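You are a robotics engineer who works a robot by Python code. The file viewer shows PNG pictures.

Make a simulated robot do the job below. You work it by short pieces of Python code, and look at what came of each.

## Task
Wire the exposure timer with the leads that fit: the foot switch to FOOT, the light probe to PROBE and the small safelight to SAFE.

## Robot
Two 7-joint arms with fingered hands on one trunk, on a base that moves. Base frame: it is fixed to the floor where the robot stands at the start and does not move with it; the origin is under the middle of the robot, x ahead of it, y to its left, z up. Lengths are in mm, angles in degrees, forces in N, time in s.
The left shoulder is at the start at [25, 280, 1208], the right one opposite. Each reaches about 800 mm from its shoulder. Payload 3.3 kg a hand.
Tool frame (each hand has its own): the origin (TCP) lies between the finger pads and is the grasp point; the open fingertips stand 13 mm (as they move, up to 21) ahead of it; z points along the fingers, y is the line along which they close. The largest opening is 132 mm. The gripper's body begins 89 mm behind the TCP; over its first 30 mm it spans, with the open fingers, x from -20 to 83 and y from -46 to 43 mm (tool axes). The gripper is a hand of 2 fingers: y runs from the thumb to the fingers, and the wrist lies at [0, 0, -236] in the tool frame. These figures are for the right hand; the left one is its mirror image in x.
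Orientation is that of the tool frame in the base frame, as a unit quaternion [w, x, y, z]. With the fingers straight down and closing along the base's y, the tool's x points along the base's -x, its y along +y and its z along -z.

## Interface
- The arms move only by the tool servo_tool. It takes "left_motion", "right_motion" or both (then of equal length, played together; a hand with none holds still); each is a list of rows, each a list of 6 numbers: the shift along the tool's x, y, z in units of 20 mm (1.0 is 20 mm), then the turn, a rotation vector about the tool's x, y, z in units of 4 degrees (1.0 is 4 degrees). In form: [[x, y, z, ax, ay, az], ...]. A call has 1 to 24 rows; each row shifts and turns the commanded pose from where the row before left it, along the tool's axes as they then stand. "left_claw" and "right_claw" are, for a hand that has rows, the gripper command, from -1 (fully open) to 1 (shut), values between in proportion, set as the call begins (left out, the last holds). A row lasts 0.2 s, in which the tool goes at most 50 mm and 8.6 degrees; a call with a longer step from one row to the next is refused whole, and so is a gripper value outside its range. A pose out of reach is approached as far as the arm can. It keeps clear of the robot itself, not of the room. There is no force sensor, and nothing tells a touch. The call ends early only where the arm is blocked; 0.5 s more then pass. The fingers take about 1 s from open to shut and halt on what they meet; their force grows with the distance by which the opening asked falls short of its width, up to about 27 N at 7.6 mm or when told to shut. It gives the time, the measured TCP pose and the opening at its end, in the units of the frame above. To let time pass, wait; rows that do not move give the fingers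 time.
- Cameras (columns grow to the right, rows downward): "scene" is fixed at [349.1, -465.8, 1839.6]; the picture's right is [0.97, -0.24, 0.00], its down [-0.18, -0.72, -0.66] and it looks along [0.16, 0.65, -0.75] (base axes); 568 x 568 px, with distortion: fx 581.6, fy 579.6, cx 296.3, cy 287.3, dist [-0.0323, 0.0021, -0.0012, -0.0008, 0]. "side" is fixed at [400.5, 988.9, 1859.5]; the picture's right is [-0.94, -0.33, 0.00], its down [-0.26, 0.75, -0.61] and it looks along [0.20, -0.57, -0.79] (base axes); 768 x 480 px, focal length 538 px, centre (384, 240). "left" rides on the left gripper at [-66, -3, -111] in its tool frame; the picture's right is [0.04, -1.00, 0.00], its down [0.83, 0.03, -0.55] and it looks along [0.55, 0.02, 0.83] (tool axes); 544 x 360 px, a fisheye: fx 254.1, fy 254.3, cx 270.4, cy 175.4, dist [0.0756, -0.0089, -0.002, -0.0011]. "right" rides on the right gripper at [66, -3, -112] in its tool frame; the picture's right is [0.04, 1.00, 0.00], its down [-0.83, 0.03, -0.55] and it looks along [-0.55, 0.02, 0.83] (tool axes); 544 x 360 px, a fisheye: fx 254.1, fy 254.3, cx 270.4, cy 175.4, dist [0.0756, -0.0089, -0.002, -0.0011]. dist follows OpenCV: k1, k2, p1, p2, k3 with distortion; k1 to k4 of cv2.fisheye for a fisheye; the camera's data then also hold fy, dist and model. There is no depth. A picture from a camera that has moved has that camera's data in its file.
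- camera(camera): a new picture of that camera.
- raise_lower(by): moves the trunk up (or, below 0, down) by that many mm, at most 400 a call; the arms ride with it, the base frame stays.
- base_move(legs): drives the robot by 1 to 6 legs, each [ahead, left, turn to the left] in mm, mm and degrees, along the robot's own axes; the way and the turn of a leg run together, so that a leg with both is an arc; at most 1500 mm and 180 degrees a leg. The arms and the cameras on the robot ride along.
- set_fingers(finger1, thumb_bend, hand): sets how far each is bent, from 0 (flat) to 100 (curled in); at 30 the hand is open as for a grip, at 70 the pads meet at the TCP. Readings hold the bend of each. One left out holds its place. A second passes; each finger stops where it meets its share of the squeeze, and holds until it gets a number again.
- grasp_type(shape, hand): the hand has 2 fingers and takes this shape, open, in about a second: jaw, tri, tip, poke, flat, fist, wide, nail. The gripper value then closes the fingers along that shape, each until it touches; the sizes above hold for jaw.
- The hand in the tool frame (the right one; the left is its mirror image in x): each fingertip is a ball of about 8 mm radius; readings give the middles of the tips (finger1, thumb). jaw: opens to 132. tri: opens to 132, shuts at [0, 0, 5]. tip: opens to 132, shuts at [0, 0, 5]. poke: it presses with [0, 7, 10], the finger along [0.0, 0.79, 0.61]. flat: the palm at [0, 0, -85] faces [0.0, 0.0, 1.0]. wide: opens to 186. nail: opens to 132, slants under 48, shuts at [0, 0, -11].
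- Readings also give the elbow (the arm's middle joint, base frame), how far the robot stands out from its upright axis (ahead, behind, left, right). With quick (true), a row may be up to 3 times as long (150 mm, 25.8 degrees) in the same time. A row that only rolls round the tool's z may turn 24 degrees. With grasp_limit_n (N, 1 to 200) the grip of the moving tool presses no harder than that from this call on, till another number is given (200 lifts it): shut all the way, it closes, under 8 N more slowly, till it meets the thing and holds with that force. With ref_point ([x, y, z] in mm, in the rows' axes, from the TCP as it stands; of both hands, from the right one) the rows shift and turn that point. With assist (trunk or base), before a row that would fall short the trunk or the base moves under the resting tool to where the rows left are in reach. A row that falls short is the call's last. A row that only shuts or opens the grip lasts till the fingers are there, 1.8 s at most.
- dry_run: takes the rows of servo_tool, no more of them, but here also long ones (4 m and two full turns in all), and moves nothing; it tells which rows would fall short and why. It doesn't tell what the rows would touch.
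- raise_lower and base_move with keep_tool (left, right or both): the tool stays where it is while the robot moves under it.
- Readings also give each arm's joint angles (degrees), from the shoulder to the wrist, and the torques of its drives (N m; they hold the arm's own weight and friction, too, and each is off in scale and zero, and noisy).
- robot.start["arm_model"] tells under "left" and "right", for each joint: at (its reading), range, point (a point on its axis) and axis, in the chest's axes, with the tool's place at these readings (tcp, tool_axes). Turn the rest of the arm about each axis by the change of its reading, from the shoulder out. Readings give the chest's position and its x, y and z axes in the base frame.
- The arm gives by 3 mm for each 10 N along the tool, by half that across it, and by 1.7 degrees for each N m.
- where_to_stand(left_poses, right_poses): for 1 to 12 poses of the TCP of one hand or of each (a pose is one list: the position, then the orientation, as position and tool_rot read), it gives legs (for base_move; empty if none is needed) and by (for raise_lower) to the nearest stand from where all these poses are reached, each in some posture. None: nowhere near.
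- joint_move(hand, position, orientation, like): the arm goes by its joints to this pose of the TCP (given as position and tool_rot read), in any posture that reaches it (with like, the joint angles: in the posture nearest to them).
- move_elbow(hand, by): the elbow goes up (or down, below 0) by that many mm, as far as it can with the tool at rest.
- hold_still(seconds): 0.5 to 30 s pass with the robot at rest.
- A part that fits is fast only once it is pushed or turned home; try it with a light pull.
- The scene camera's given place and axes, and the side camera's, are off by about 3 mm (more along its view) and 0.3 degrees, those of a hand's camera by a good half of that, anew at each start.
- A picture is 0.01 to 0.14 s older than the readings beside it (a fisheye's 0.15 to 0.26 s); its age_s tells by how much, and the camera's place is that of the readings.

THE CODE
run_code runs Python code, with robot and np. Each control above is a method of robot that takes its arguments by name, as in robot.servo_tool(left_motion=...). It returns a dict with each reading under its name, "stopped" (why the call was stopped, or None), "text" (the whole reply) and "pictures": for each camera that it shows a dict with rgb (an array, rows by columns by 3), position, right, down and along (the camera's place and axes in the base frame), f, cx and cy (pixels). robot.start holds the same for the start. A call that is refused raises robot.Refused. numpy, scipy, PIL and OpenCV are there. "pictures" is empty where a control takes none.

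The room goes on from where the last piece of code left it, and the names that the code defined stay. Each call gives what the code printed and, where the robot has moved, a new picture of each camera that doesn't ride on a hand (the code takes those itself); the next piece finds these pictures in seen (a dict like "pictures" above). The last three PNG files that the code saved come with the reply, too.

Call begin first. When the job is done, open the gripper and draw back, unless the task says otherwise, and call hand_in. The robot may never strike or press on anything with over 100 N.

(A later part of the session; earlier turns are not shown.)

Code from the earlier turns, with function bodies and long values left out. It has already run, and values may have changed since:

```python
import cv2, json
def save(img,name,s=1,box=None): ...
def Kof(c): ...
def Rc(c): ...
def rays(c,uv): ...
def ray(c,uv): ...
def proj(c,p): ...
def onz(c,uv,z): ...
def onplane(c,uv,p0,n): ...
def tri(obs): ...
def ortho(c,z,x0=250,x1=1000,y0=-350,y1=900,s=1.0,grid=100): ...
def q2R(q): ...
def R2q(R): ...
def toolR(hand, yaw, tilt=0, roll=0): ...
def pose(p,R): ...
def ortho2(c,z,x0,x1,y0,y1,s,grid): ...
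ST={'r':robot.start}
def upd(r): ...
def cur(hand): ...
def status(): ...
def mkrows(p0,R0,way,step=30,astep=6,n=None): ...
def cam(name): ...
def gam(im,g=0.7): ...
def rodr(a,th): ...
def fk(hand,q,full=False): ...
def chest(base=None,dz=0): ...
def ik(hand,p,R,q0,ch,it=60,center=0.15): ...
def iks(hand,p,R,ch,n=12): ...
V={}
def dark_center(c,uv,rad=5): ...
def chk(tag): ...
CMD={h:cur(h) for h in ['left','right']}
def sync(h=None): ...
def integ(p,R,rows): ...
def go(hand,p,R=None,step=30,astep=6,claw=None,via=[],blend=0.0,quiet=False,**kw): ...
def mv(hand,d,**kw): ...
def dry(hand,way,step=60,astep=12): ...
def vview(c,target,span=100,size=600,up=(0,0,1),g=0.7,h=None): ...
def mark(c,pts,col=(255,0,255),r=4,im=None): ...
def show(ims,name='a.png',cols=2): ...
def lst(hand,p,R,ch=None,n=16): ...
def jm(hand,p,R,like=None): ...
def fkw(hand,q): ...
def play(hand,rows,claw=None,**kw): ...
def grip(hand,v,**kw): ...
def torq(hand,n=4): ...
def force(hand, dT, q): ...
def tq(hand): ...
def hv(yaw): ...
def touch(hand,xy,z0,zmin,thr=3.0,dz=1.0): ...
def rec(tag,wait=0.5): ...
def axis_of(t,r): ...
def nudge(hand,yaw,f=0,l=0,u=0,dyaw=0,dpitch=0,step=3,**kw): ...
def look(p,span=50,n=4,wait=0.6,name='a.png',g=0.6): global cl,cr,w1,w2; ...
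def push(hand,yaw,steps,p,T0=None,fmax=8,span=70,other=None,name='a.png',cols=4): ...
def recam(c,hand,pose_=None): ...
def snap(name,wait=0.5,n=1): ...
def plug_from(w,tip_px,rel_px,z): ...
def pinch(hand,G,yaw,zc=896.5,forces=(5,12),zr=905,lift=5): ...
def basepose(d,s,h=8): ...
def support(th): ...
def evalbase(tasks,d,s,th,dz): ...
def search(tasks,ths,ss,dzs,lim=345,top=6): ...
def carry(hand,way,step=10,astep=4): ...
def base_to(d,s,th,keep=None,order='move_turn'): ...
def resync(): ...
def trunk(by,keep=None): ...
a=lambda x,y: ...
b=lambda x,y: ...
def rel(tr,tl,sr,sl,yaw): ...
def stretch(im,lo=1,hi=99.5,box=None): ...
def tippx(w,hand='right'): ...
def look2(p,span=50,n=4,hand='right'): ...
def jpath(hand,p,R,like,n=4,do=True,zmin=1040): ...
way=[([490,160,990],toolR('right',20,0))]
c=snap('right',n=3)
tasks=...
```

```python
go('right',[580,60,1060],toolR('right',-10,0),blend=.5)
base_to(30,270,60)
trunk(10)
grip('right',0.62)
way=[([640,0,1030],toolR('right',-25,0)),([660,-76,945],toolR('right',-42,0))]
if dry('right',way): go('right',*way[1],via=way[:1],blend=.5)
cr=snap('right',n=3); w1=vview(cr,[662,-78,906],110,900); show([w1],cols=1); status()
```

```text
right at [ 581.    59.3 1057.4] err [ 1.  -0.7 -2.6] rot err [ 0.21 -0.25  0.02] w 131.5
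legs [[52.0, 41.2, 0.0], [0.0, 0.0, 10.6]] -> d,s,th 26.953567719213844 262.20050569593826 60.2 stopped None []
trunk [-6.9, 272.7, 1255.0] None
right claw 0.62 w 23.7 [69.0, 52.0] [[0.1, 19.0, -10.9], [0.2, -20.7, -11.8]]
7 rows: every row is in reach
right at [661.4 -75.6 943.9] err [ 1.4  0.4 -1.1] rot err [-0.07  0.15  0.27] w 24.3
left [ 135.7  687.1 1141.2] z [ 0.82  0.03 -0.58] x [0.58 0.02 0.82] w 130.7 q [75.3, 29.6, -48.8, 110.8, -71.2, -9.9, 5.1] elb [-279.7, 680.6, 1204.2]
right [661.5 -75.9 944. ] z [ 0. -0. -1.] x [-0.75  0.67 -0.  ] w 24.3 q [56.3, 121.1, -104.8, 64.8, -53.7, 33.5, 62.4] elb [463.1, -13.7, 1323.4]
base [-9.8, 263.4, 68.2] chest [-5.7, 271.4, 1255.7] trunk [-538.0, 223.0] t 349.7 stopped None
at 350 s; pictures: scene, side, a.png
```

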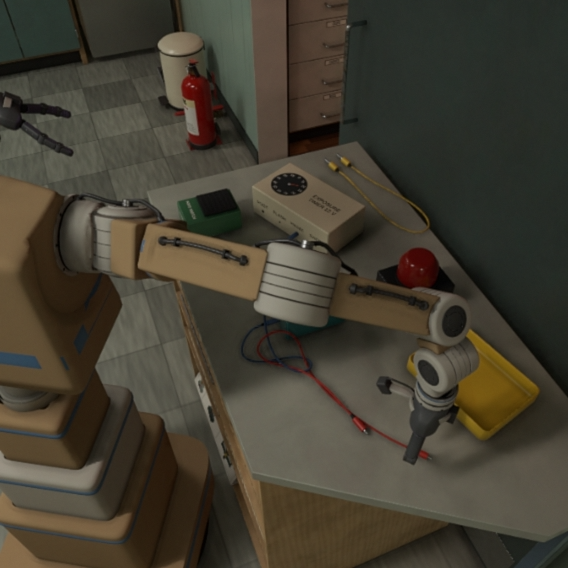

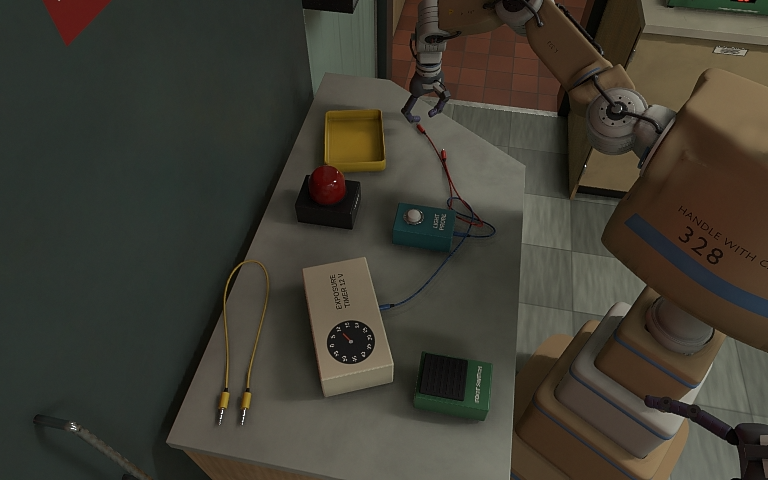

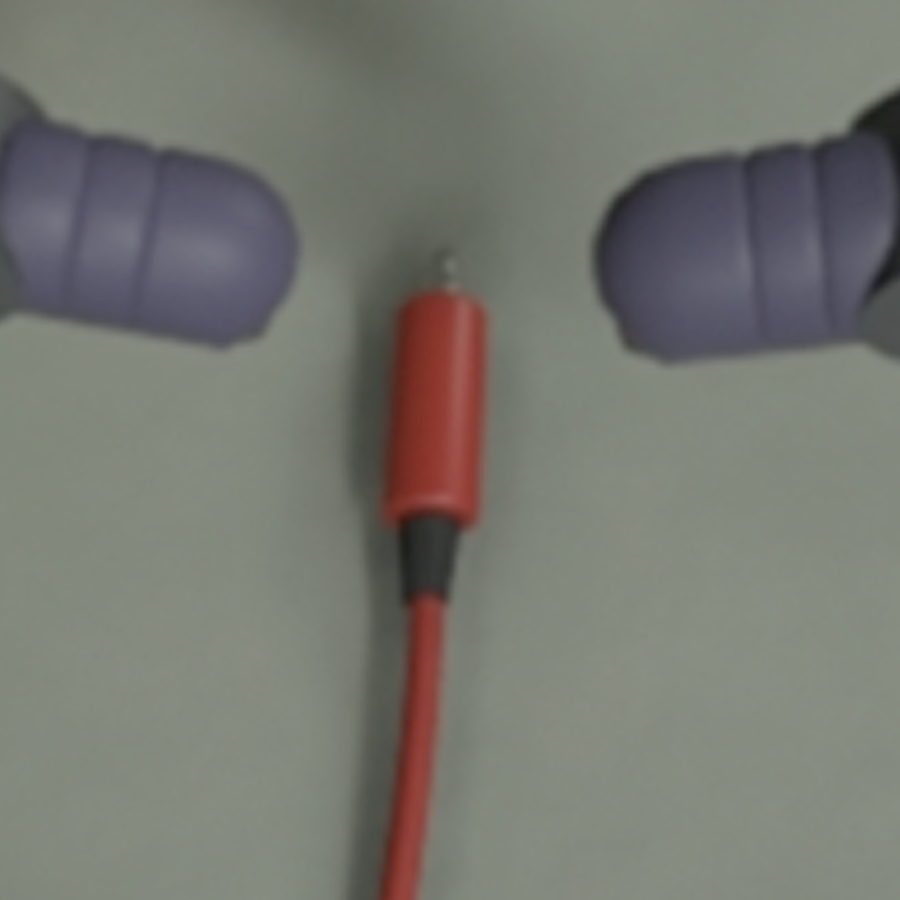

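```python
t_,yaw=plug_from(w1,(445,250),(426,598),905.5); wr1=w1
grip('right',0.0)
go('right',[672,-82,935],toolR('right',30,0),astep=8)
cr=snap('right',n=3); w2=vview(cr,[665,-80,906],70,900); show([w2],cols=1)
```

```text
tip [684.58 -96.25 905.5 ] relief [649.37 -63.77 905.5 ] len 47.90488129163865 yaw -42.69468716828635
right claw 0.0 w 65.6 [51.0, 44.0] [[-0.1, 41.4, 1.0], [-0.3, -41.3, 0.4]]
right at [672.1 -84.1 936.7] err [ 0.1 -2.1  1.7] rot err [-0.06  0.22 -0.09] w 65.4
at 354 s; pictures: scene, side, a.png
```

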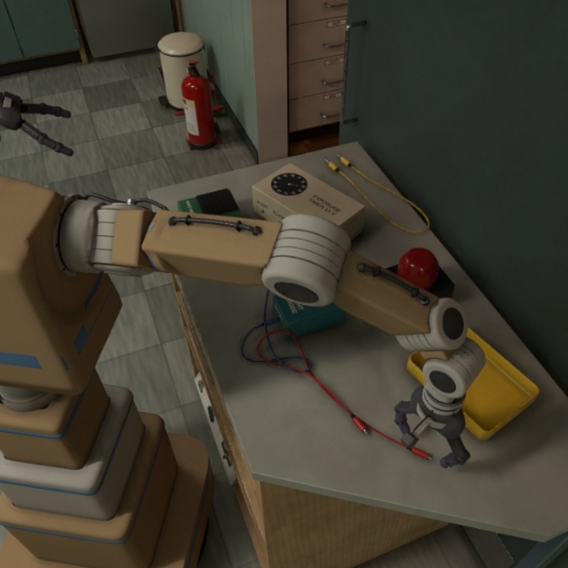

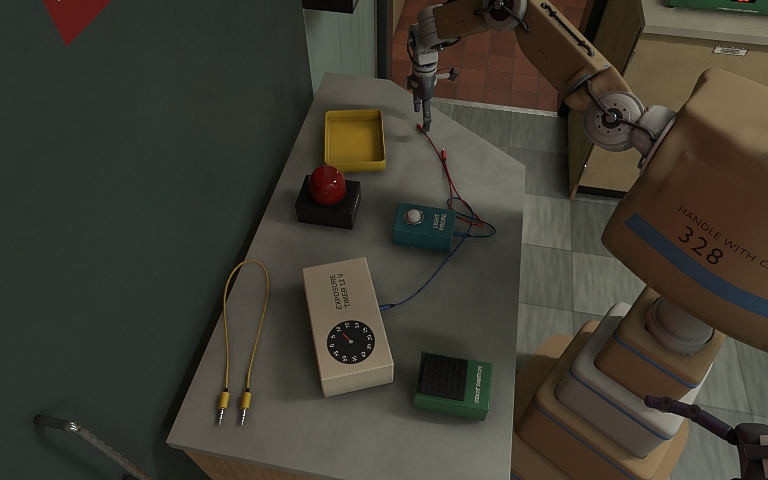

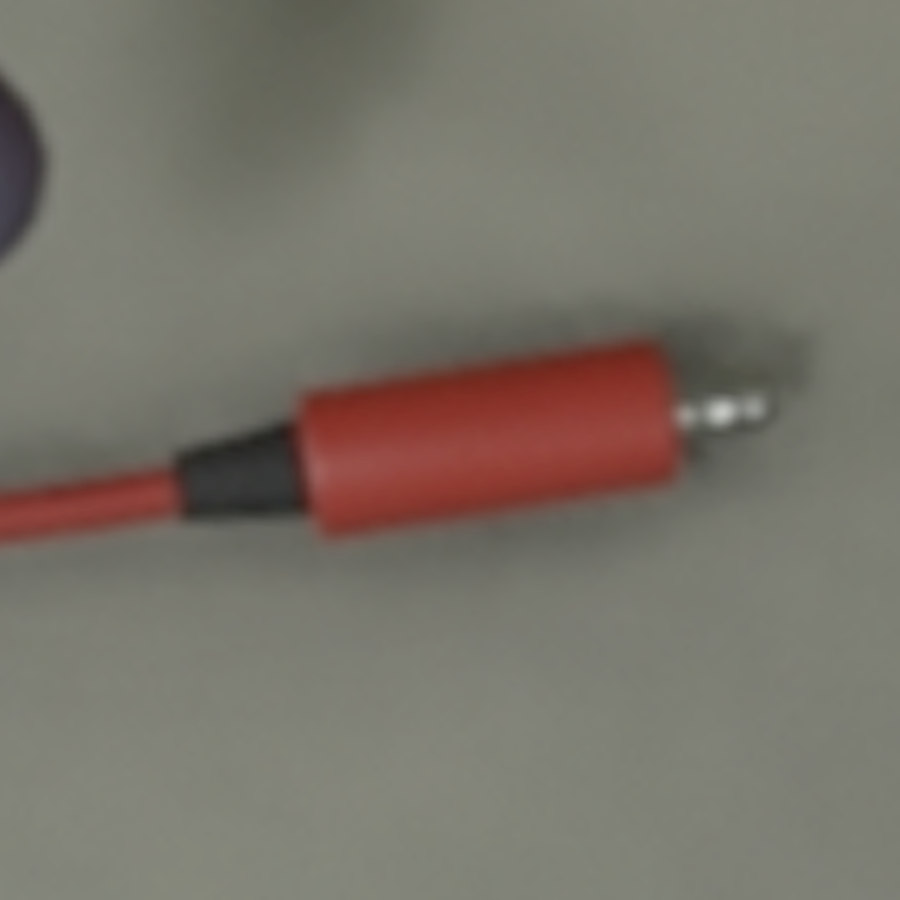

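```python
print(tri([(wr1,(426,598)),(w2,(178,487))]), onz(w2,(178,487),905.5),onz(w2,(675,412),905.5),onz(w2,(795,398),905.5))
go('right',[665,-78,925],toolR('right',-42.5,0),astep=8)
grip('right',0.66)
go('right',[665,-78,912])
cr=snap('right',n=3); w1=vview(cr,[665,-78,906],80,800); 
p,R=CMD['right']; save(mark(w1,[[p[0],p[1],905.5]],col=(0,255,0)),'a.png')
```

```text
(array([650.22, -64.27, 902.99]), array([0.18, 0.18])) [649.82 -65.17 905.5 ] [678.57 -91.94 905.5 ] [685.36 -98.74 905.5 ]
right at [664.4 -79.9 925.6] err [-0.6 -1.9  0.6] rot err [-0.15 -0.07 -0.17] w 65.4
right claw 0.66 w 22.7 [70.0, 51.0] [[-0.1, 18.4, -10.8], [0.5, -20.9, -11.2]]
right at [664.8 -78.  913.2] err [-0.2  0.   1.2] rot err [ 0.04  0.11 -0.06] w 23.2
at 359 s; pictures: scene, side, a.png
```

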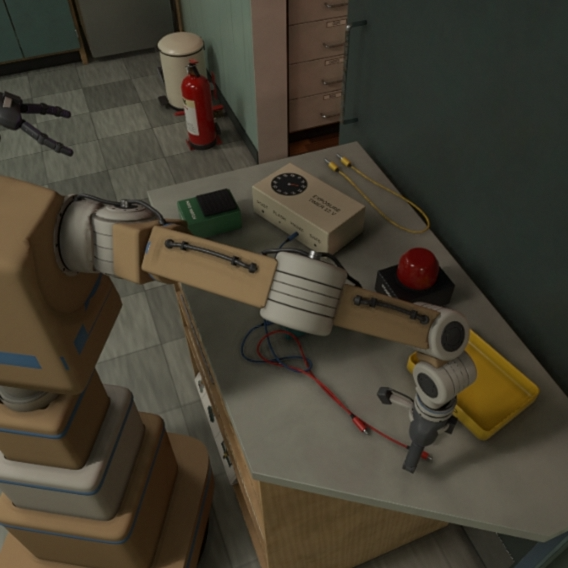

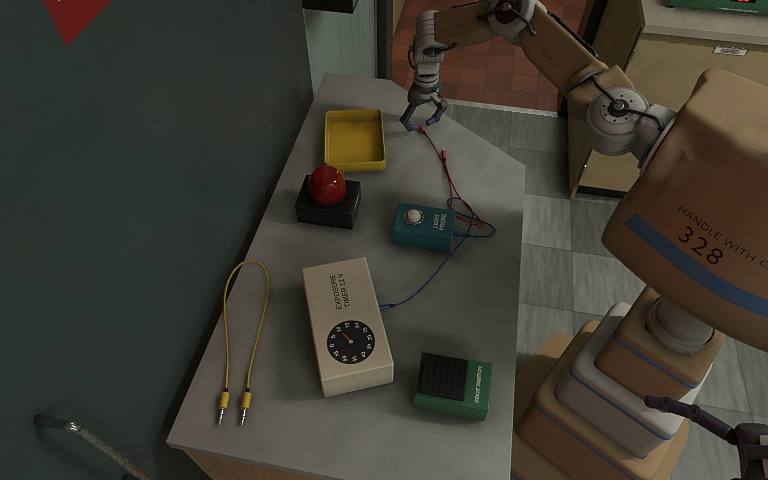

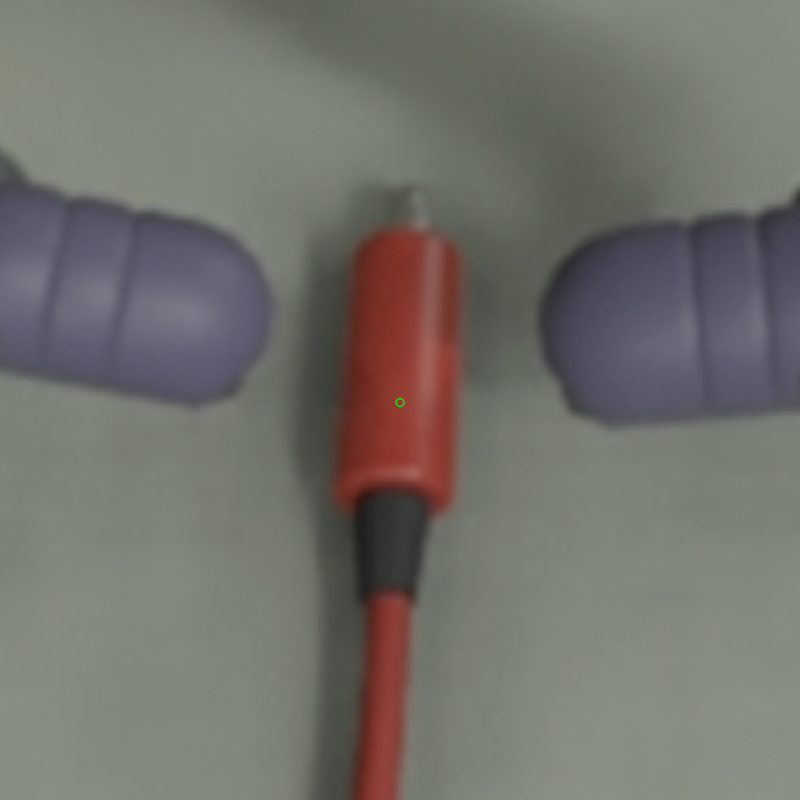

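```python
t_,yaw=plug_from(w1,(409,188),(388,597),905.5)
G=t_-hv(yaw)*27
T0=pinch('right',G,yaw,zr=905.5)
```

```text
tip [685.01 -96.09 905.5 ] relief [649.78 -63.88 905.5 ] len 47.73776390511842 yaw -42.4345218642075
right at [665.3 -78.4 909.6] err [ 0.22 -0.52  1.1 ] rot err [ 0.    0.   -0.13] w 23.2
  z 899.0 meas 899.7 F [-0.3   0.22  1.08]
  z 898.0 meas 899.7 F [ 0.16 -0.27 -0.51]
  z 897.0 meas 896.9 F [ 0.07 -0.15 -1.75]
  z 896.0 meas 898.0 F [-0.21 -0.09  0.26]
  z 895.0 meas 896.4 F [-0.44  0.25  3.92]
  z 894.0 meas 896.2 F [-0.24 -0.4   5.3 ]
down z 896.4 w 23.1 [[-0.9, 18.5, -11.0], [0.2, -19.4, -11.3]] F [-0.09 -0.2   5.62]
right claw 1 w 12.1 [72.0, 57.0] [[0.4, 13.5, -10.8], [0.2, -14.2, -11.4]]
f5 z 895.3 w 10.5 [[0.4, 10.9, -12.0], [-0.1, -12.3, -12.9]] F [-0.07 -0.84  3.22]
right claw 1 w 8.5 [74.0, 58.0] [[0.9, 10.2, -12.2], [0.6, -12.2, -12.6]]
f12 z 895.6 w 8.0 [[0.9, 10.2, -12.2], [-0.5, -11.7, -12.0]] F [-0.18 -0.25  4.34]
lift z 903.5 w 6.9 [[0.0, 10.8, -11.1], [-0.5, -11.7, -12.0]] F [-0.03 -0.08 -0.1 ]
at 375 s; pictures: scene, side, a.png
```

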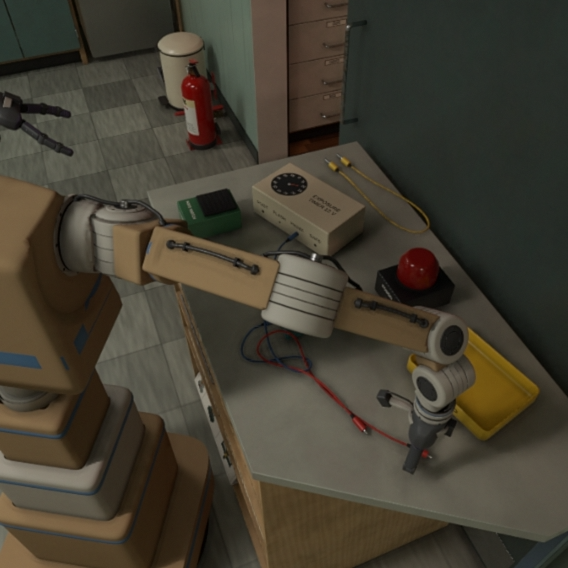

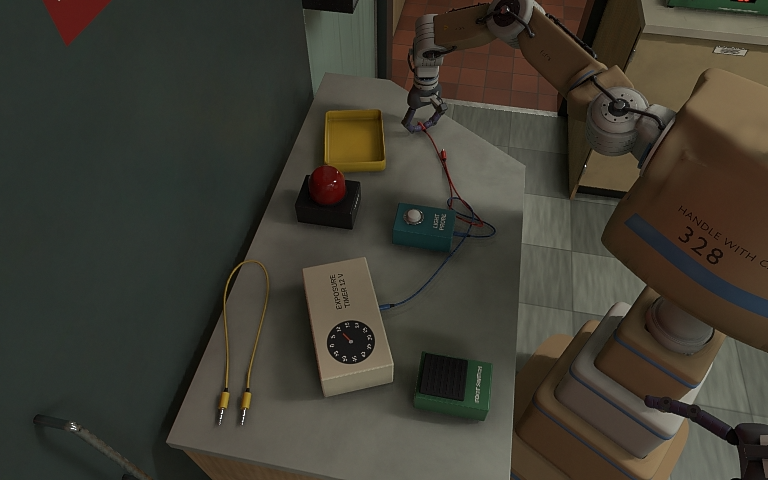

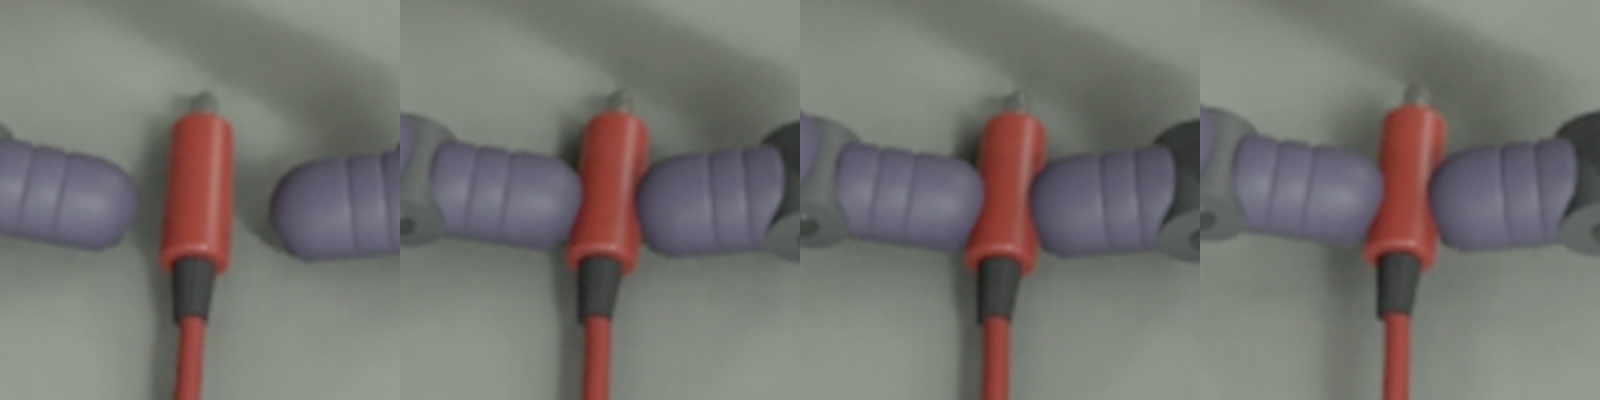

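```python
grip('right',1,grasp_limit_n=20); upd(robot.hold_still(seconds=1.5)); print(ST['r']['right_width'])
mv('right',[0,0,20],step=6)
def toolview(c,hand='right',target=(-5,0,-8),span=80,size=800):
    ct=recam(c,hand,(np.zeros(3),np.eye(3))); return vview(ct,target,span,size,up=(0,0,-1),g=.6)
cr=snap('right',n=4); tv0=toolview(cr)
way=[([650,0,935],toolR('right',-20,0)),([655,110,932],toolR('right',12,0)),([672,190,925],toolR('right',14,0)),([680,242,921],toolR('right',8.5,0))]
if dry('right',way+[([708,247,918],toolR('right',8.5,0))]): carry('right',way,step=8)
cr=snap('right',n=4); tv1=toolview(cr); V['pw1']=cr
show([tv0,tv1]); status()
```

```text
right claw 1 w 6.5 [74.0, 58.0] [[0.8, 9.8, -11.9], [-0.5, -11.7, -12.0]]
6.0
right at [662.7 -79.8 926.4] err [-2.38 -1.92  2.4 ] rot err [-0.15 -0.07 -0.13] w 6.0
9 rows: every row is in reach
right at [649.3  -2.4 935.1] err [-0.7 -2.4  0.1] rot err [ 0.23 -0.04  0.08] w 5.9
right at [654.8 108.4 932.2] err [-0.2 -1.6  0.2] rot err [ 0.    0.   -0.07] w 6.0
right at [671.1 189.  926.1] err [-0.9 -1.   1.1] rot err [ 0.24 -0.09 -0.22] w 5.8
right at [679.3 241.3 923. ] err [-0.7 -0.7  2. ] rot err [ 0.11  0.01 -0.12] w 5.4
left [ 135.6  687.3 1141.2] z [ 0.82  0.03 -0.58] x [0.58 0.02 0.82] w 130.7 q [75.3, 29.7, -48.7, 111.2, -71.3, -10.0, 5.4] elb [-279.7, 680.6, 1204.2]
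right [679.1 240.9 922.9] z [-0.  0. -1.] x [-0.99 -0.15 -0.  ] w 5.4 q [41.3, 91.7, -49.1, 78.4, -81.8, 2.9, 47.1] elb [537.8, 93.9, 1259.7]
base [-9.8, 263.4, 68.2] chest [-5.0, 272.2, 1257.1] trunk [-538.0, 223.0] t 389.0 stopped None
at 389 s; pictures: scene, side, a.png
```

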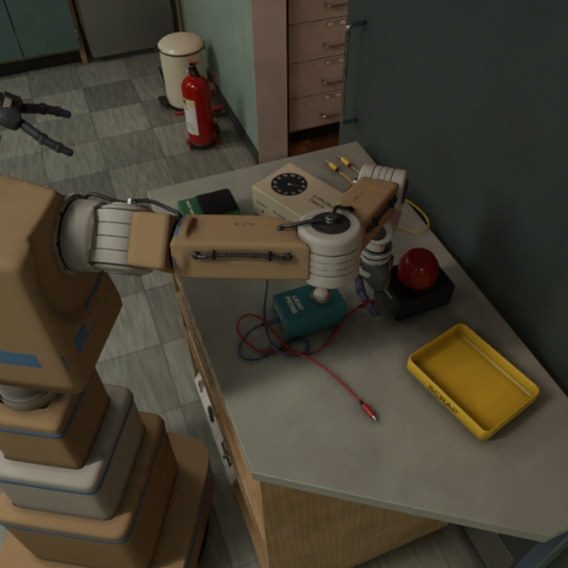

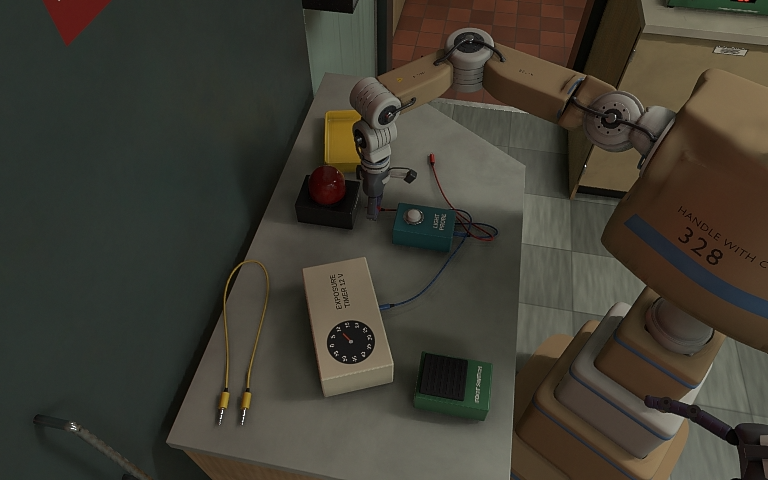

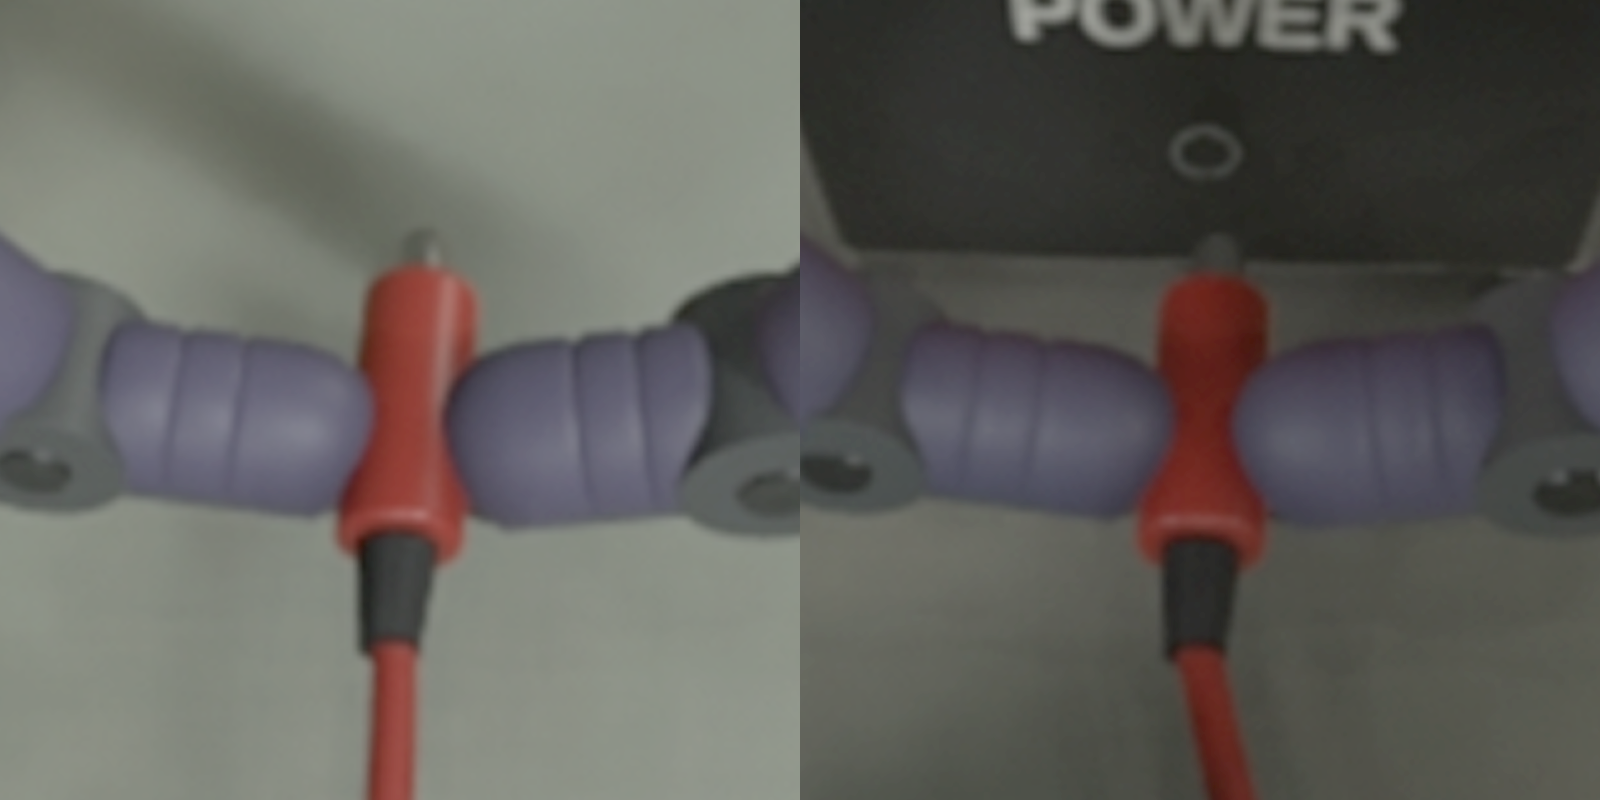

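```python
def ring_center(w,uv,rad):
    g=cv2.GaussianBlur(w['rgb'].astype(float).mean(2),(0,0),2); u,v=uv
    Y,X=np.mgrid[:g.shape[0],:g.shape[1]]
    for _ in range(5):
        m=np.hypot(X-u,Y-v)<=rad; bg=np.percentile(g[m],30); wt=np.clip(g-bg-0.3*(g[m].max()-bg),0,None)*m
        u,v=(wt*X).sum()/wt.sum(),(wt*Y).sum()/wt.sum()
    return np.array([u,v])
p0,R0=CMD['right']; views=[V['pw1']]
for d in [hv(98.5)*22+[0,0,2],hv(98.5)*-22+[0,0,2],hv(8.5)*-15+[0,0,25],hv(8.5)*-2+[0,0,0]]:
    go('right',p0+d,step=8,quiet=True); views.append(snap('right',n=3))
ws=[vview(c,[722,249,926],120,600,h=400,g=.5) for c in views]
obs=[(w,ring_center(w,(300,200),32)) for w in ws]
so,e=tri(obs);print(so,e,[o[1] for o in obs])
show([mark(w,[so]) for w in ws],cols=3)
```

```text
[717.93 248.8  930.64] [0.31 0.84 0.86 1.21 0.36] [array([295.98, 198.49]), array([305.  , 195.61]), array([297.08, 196.28]), array([290.56, 197.61]), array([295.01, 197.53])]
at 402 s; pictures: scene, side, a.png
```

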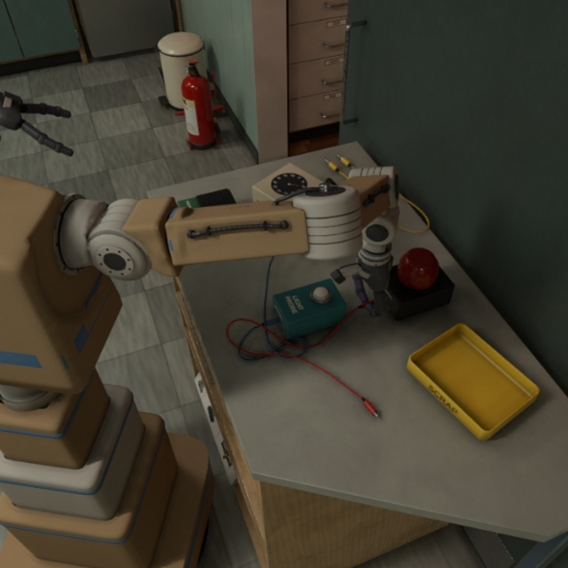

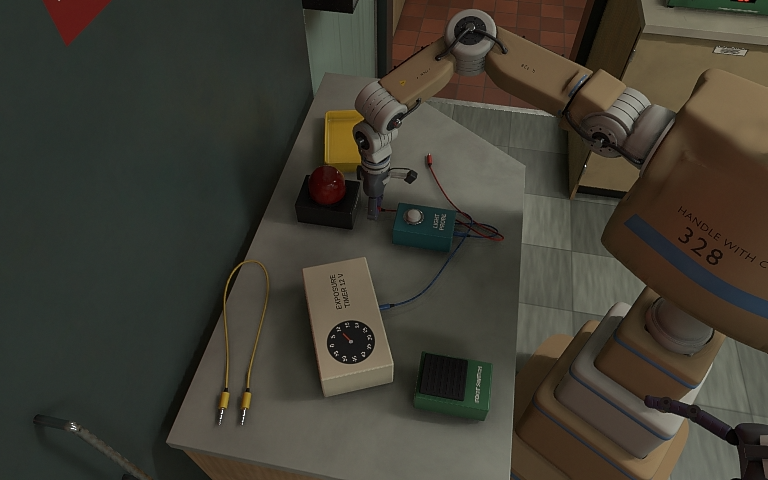

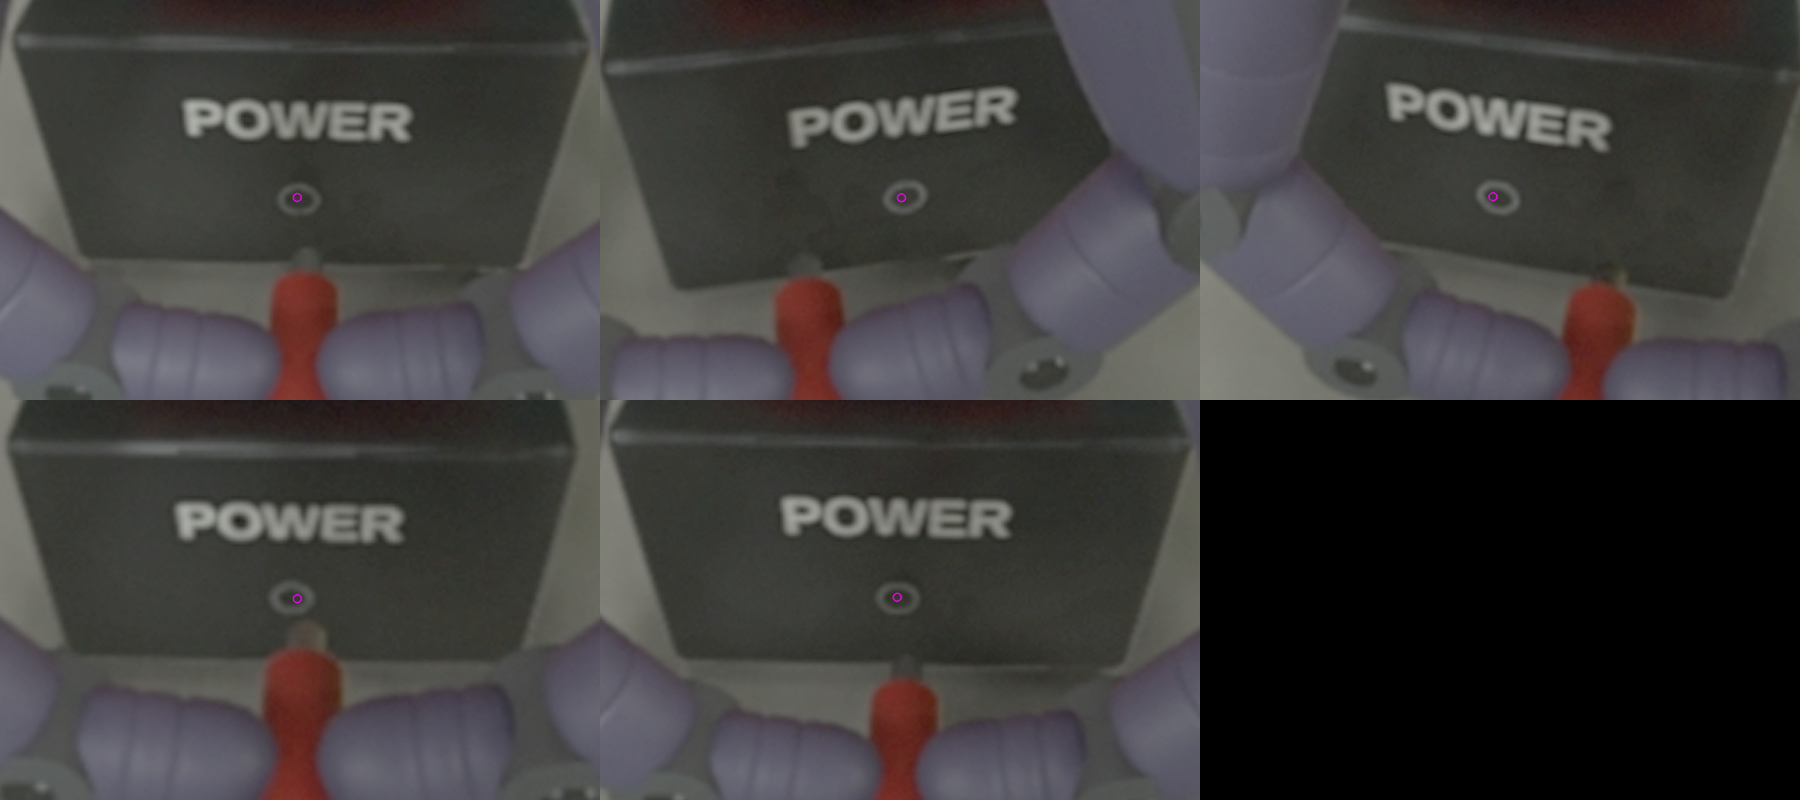

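```python
def face(w,bl,br,s,zb=903.):
    A=onz(w,bl,zb);B=onz(w,br,zb);d=A-B;yaw=np.degrees(np.arctan2(d[1],d[0]))-90
    p=onplane(w,s,A,hv(yaw));print('yaw %.2f width %.1f'%(yaw,np.linalg.norm(d)),'socket',p);return p,yaw
face(ws[0],(80,259),(521,266),(298.5,199))
face(ws[4],(76,259),(524,266),(298,198.5))
face(ws[3],(70,254),(515,261),(292,198))
wa=vview(V['a2'],[493,249,928],100)
face(wa,(90,392),(525,404),(302,299))
wt=vview(V['t2'],[575,510,935],280,1200,h=450)
face(wt,(187,289),(1148,381),(735,263))
cr=views[-1]; tv1=toolview(cr)
for z in [-7,-7.7,-9]:
    t=onz(tv1,(419,234),z);r=onz(tv1,(398,648),z);print(z,t,r,np.linalg.norm(t-r),np.degrees(np.arctan2((t-r)[1],-(t-r)[0])))
save(np.hstack([stretch(tv1['rgb'],box=(300,100,500,270)),tv1['rgb']]),'a.png')
```

```text
yaw 9.26 width 98.9 socket [725.14 249.79 922.96]
yaw 9.24 width 100.4 socket [725.37 249.94 922.91]
yaw 9.06 width 98.6 socket [725.6  251.22 922.25]
yaw 8.37 width 80.3 socket [499.15 249.75 924.34]
yaw 32.46 width 246.2 socket [598.34 487.38 924.43]
-7 [-27.99  -1.19  -7.  ] [21.08 -0.97 -7.  ] 49.06424238350573 -0.26312692300290796
-7.7 [-27.36  -1.21  -7.7 ] [21.38 -0.98 -7.7 ] 48.737147434282356 -0.2631269230029079
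-9 [-26.2   -1.23  -9.  ] [21.93 -1.01 -9.  ] 48.12968538572466 -0.2631269230029082
at 402 s; pictures: a.png
```

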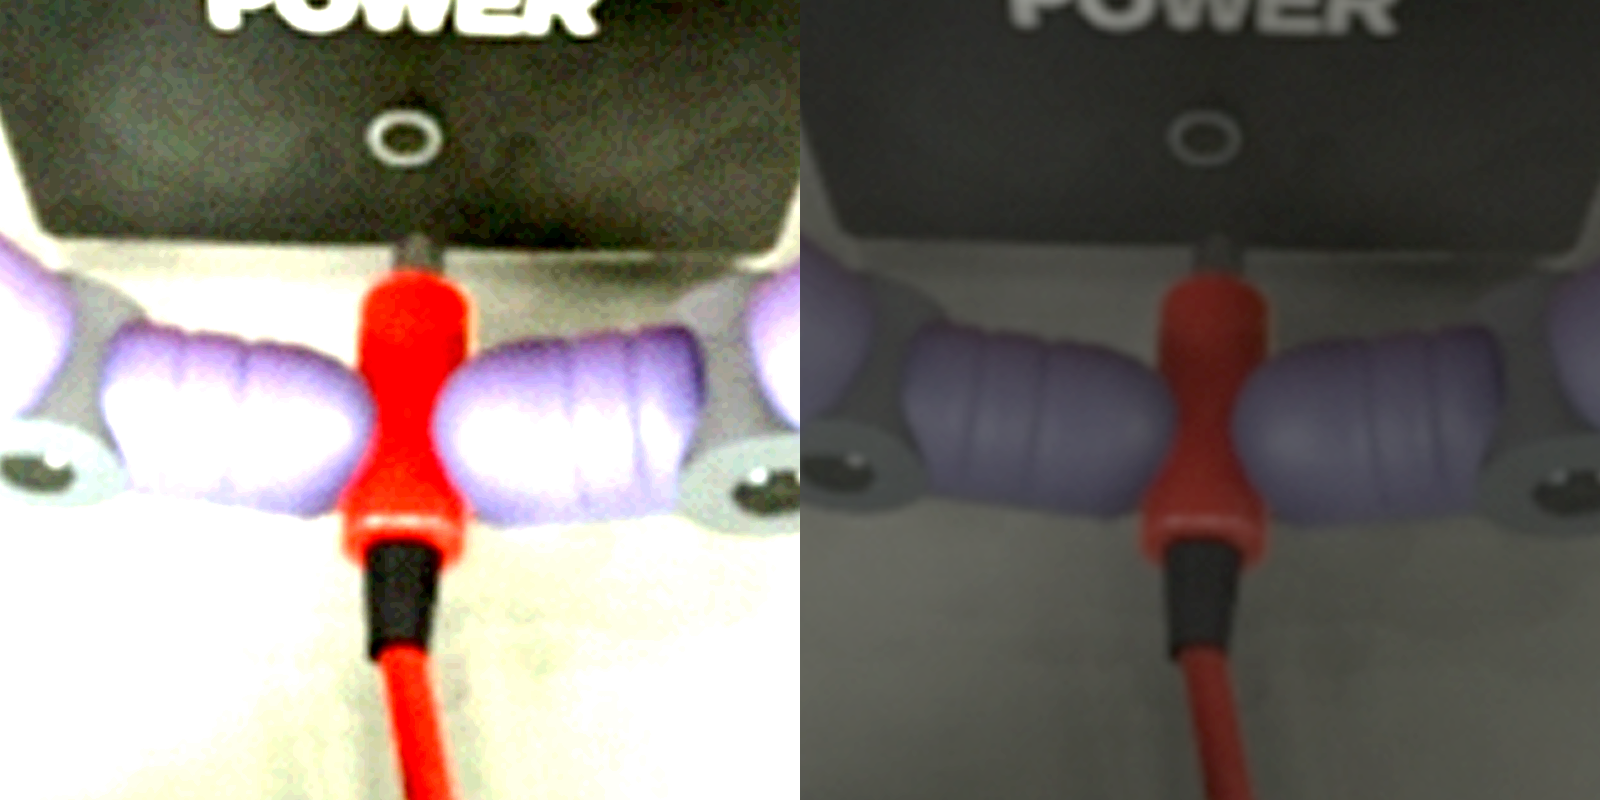

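```python
YAW=9.0; TIP=np.array([-27.4,-1.2,-7.7])
tipray=ray(tv1,(419,234))
def aim(c,uv_guess,zs,ring=True,span=50,rad=55):
    w=vview(c,uv_guess,span,600,g=.5); u=ring_center(w,(300,300),rad) if ring else dark_center(w,(300,300),rad)
    so=onz(w,u,zs); p,R=CMD['right']; d=so-(p+R@TIP); print('socket',so,u,'socket-tip f,l,u',d@hv(YAW),d@hv(YAW+90),d[2]); return so,d,w
so,d,w=aim(cr,onz(ws[4],(298,198.5),925.5),925.5)
nudge('right',YAW,f=d@hv(YAW)-4,l=d@hv(YAW+90),u=d[2],dyaw=YAW-8.5-0.2)
cr=snap('right',n=4); so,d,w=aim(cr,so,925.5)
im=stretch(w['rgb'],box=(200,200,400,360)); u=tippx(w); cv2.circle(im,(int(u[0]),int(u[1])),3,(255,0,255),1);print(u)
show([im,w]);status()
```

```text
socket [722.95 250.13 925.5 ] [291.88 296.75] socket-tip f,l,u 18.300488710071214 2.732089647055252 -3.1999999999997044
right at [692.2 244.4 919. ] err [ 0.47 -2.1   1.2 ] rot err [ 0.11  0.01 -0.42] w 5.5
socket [722.77 250.3  925.5 ] [297.16 300.76] socket-tip f,l,u 3.8530556779747114 0.19294912782649218 2.2737367544323206e-13
[298.82 335.61]
left [ 135.6  687.3 1141.2] z [ 0.82  0.03 -0.58] x [0.58 0.02 0.82] w 130.7 q [75.2, 29.6, -48.6, 111.2, -71.4, -10.0, 5.4] elb [-282.0, 679.7, 1203.8]
right [692.3 244.6 919. ] z [-0.  0. -1.] x [-0.99 -0.15 -0.  ] w 5.4 q [-19.0, 101.3, -7.1, 78.1, -65.3, 15.8, 52.5] elb [539.4, 118.5, 1297.1]
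base [-9.8, 263.4, 68.2] chest [-5.7, 272.7, 1256.4] trunk [-538.0, 223.0] t 404.2 stopped None
at 404 s; pictures: scene, side, a.png
```

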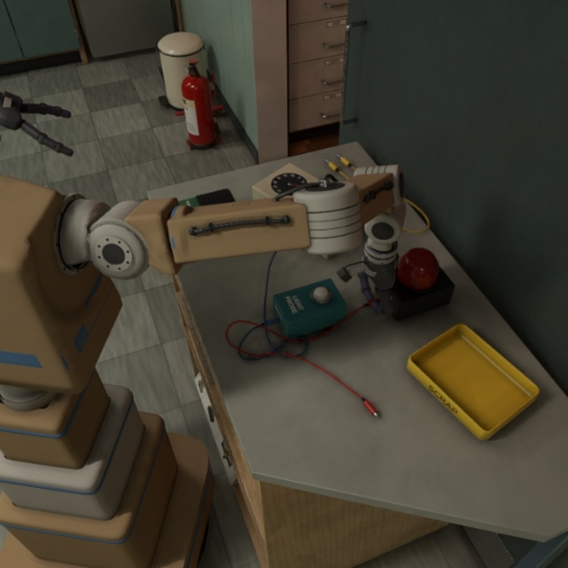

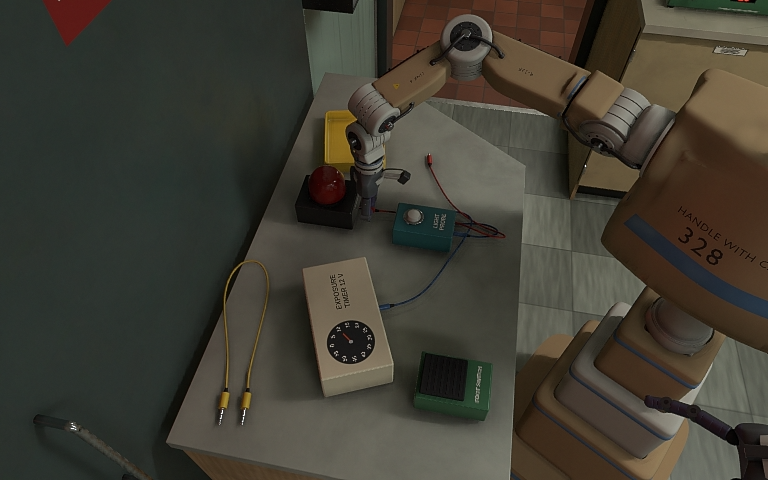

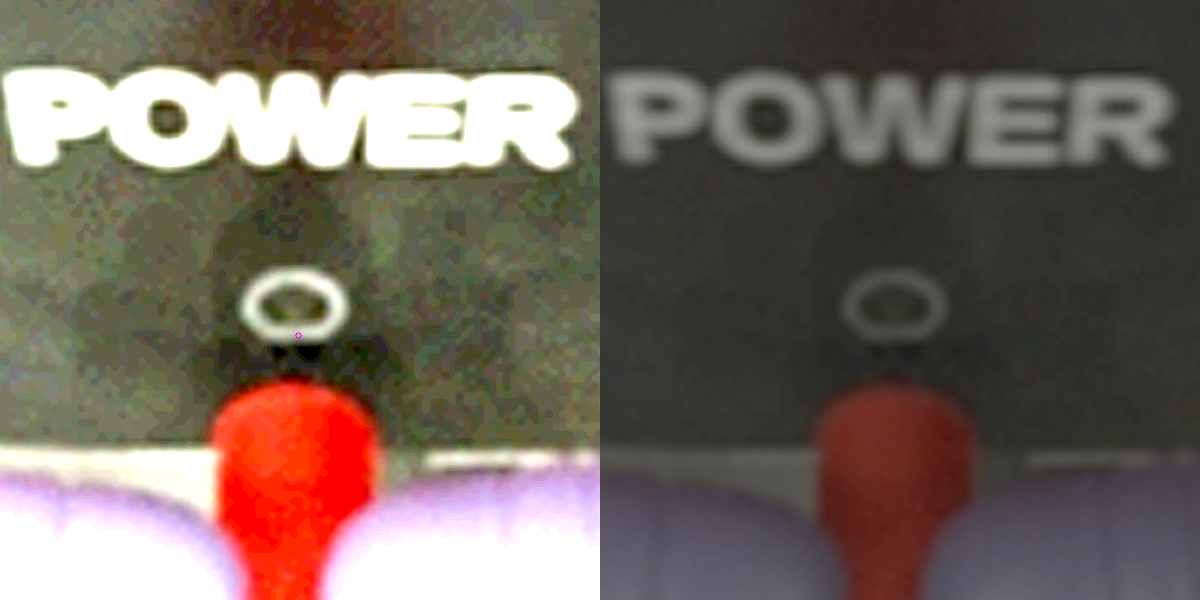

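```python
def push1(hand,yaw,steps,T0=None,fmax=8,span=45,name='a.png',cols=4,g=0.45,off=4):
    if T0 is None: T0,q=torq(hand,3)
    A=[];tot=0
    for s in steps:
        nudge(hand,yaw,f=s,quiet=True); tot+=s
        c1=snap(hand,0.5,n=3); T,q=torq(hand,2); f=force(hand,T-T0,q); ff=np.array([f@hv(yaw),f@hv(yaw+90),f[2]])
        print('adv %.1f'%tot,'F(f,l,u)',ff,'pos',cur(hand)[0],'w',ST['r'][hand+'_width'])
        ct=recam(c1,hand,(np.zeros(3),np.eye(3))); A.append(vview(ct,TIP+[off*np.sign(-TIP[0]),0,0],span,400,up=(0,0,-1),g=g)['rgb'])
        if np.linalg.norm(ff)>fmax: break
    show(A[-8:],name,cols); return T0
nudge('right',YAW,l=0.25)
T0=push1('right',YAW,[1.5,1.5,1,1,1,1,1,1],fmax=4)
```

```text
right at [692.3 244.6 919. ] err [ 0.6  -2.14  1.2 ] rot err [ 0.11  0.01 -0.42] w 5.4
adv 1.5 F(f,l,u) [ 0.03 -0.06  0.27] pos [693.4 245.1 919.8] w 5.4
adv 3.0 F(f,l,u) [-0.11  0.08  0.23] pos [695.4 246.1 919.2] w 5.4
adv 4.0 F(f,l,u) [-0.08  0.07  0.37] pos [695.8 245.5 919.2] w 5.4
adv 5.0 F(f,l,u) [-0.99  1.76 -0.34] pos [697.  246.1 919.5] w 5.3
adv 6.0 F(f,l,u) [-0.88  0.16  0.68] pos [697.4 245.6 919.9] w 5.3
adv 7.0 F(f,l,u) [-2.56  0.5  -0.39] pos [699.1 246.2 919.4] w 5.3
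adv 8.0 F(f,l,u) [-2.98  1.57  0.46] pos [698.5 245.3 919. ] w 5.3
adv 9.0 F(f,l,u) [-3.37  0.43  1.03] pos [700.2 246.6 918.3] w 5.3
at 420 s; pictures: scene, side, a.png
```

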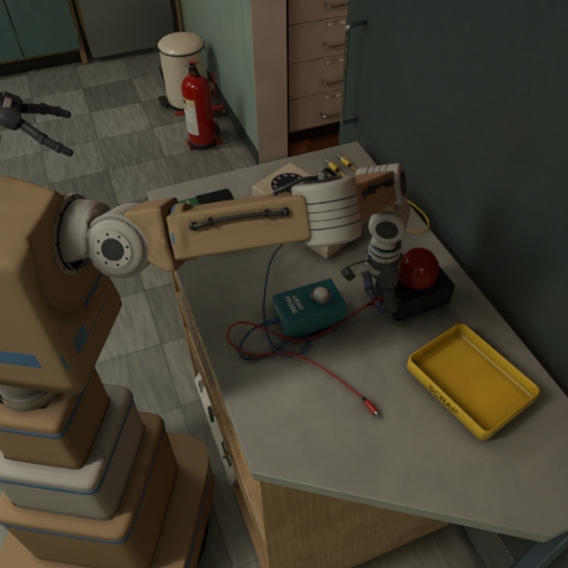

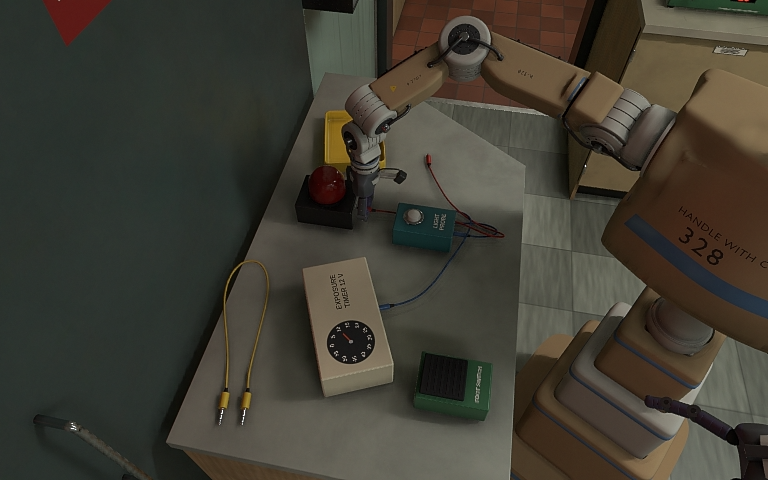

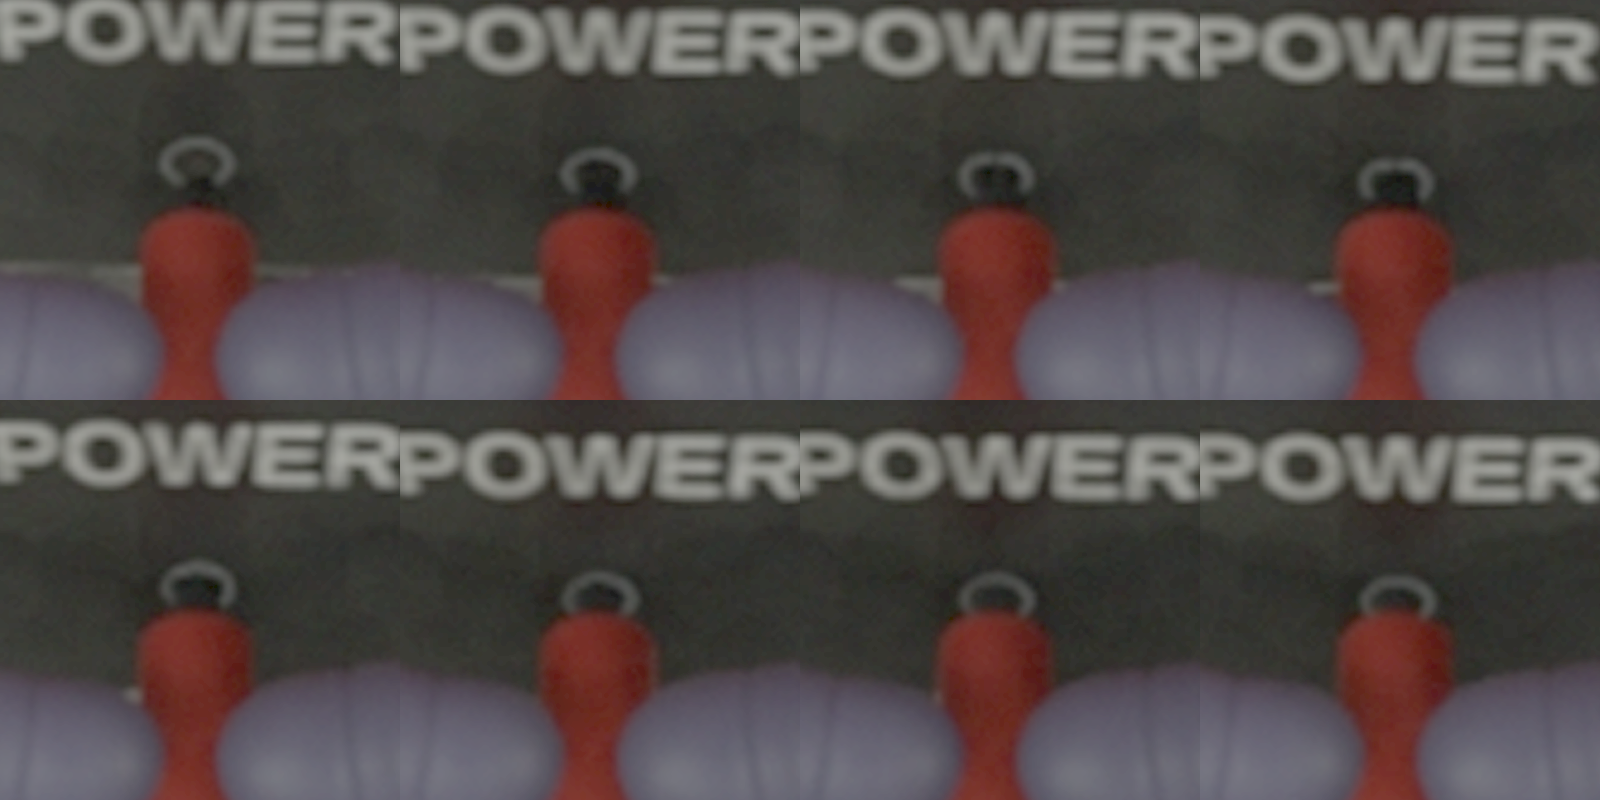

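```python
T0=push1('right',YAW,[1.5,1.5,1.5,1.5,1.5,1.5,1.5,1.5],T0=T0,fmax=11.5)
```

```text
adv 1.5 F(f,l,u) [-4.64 -0.52  1.24] pos [700.7 247.7 919. ] w 5.3
adv 3.0 F(f,l,u) [-7.12  0.33  0.48] pos [701.1 247.6 920.9] w 5.3
adv 4.5 F(f,l,u) [-7.75 -0.02  1.65] pos [703.4 247.  918.9] w 5.0
adv 6.0 F(f,l,u) [-6.4   0.49  1.9 ] pos [705.7 247.5 919.1] w 5.0
adv 7.5 F(f,l,u) [-6.51 -0.35  2.31] pos [706.3 247.3 919.4] w 5.0
adv 9.0 F(f,l,u) [-8.6   0.26  0.44] pos [706.3 246.7 919.1] w 5.0
adv 10.5 F(f,l,u) [-10.64  -0.75   0.08] pos [706.4 246.8 919.2] w 5.1
adv 12.0 F(f,l,u) [-11.73   0.46   0.01] pos [707.3 248.3 919.3] w 5.1
at 433 s; pictures: scene, side, a.png
```

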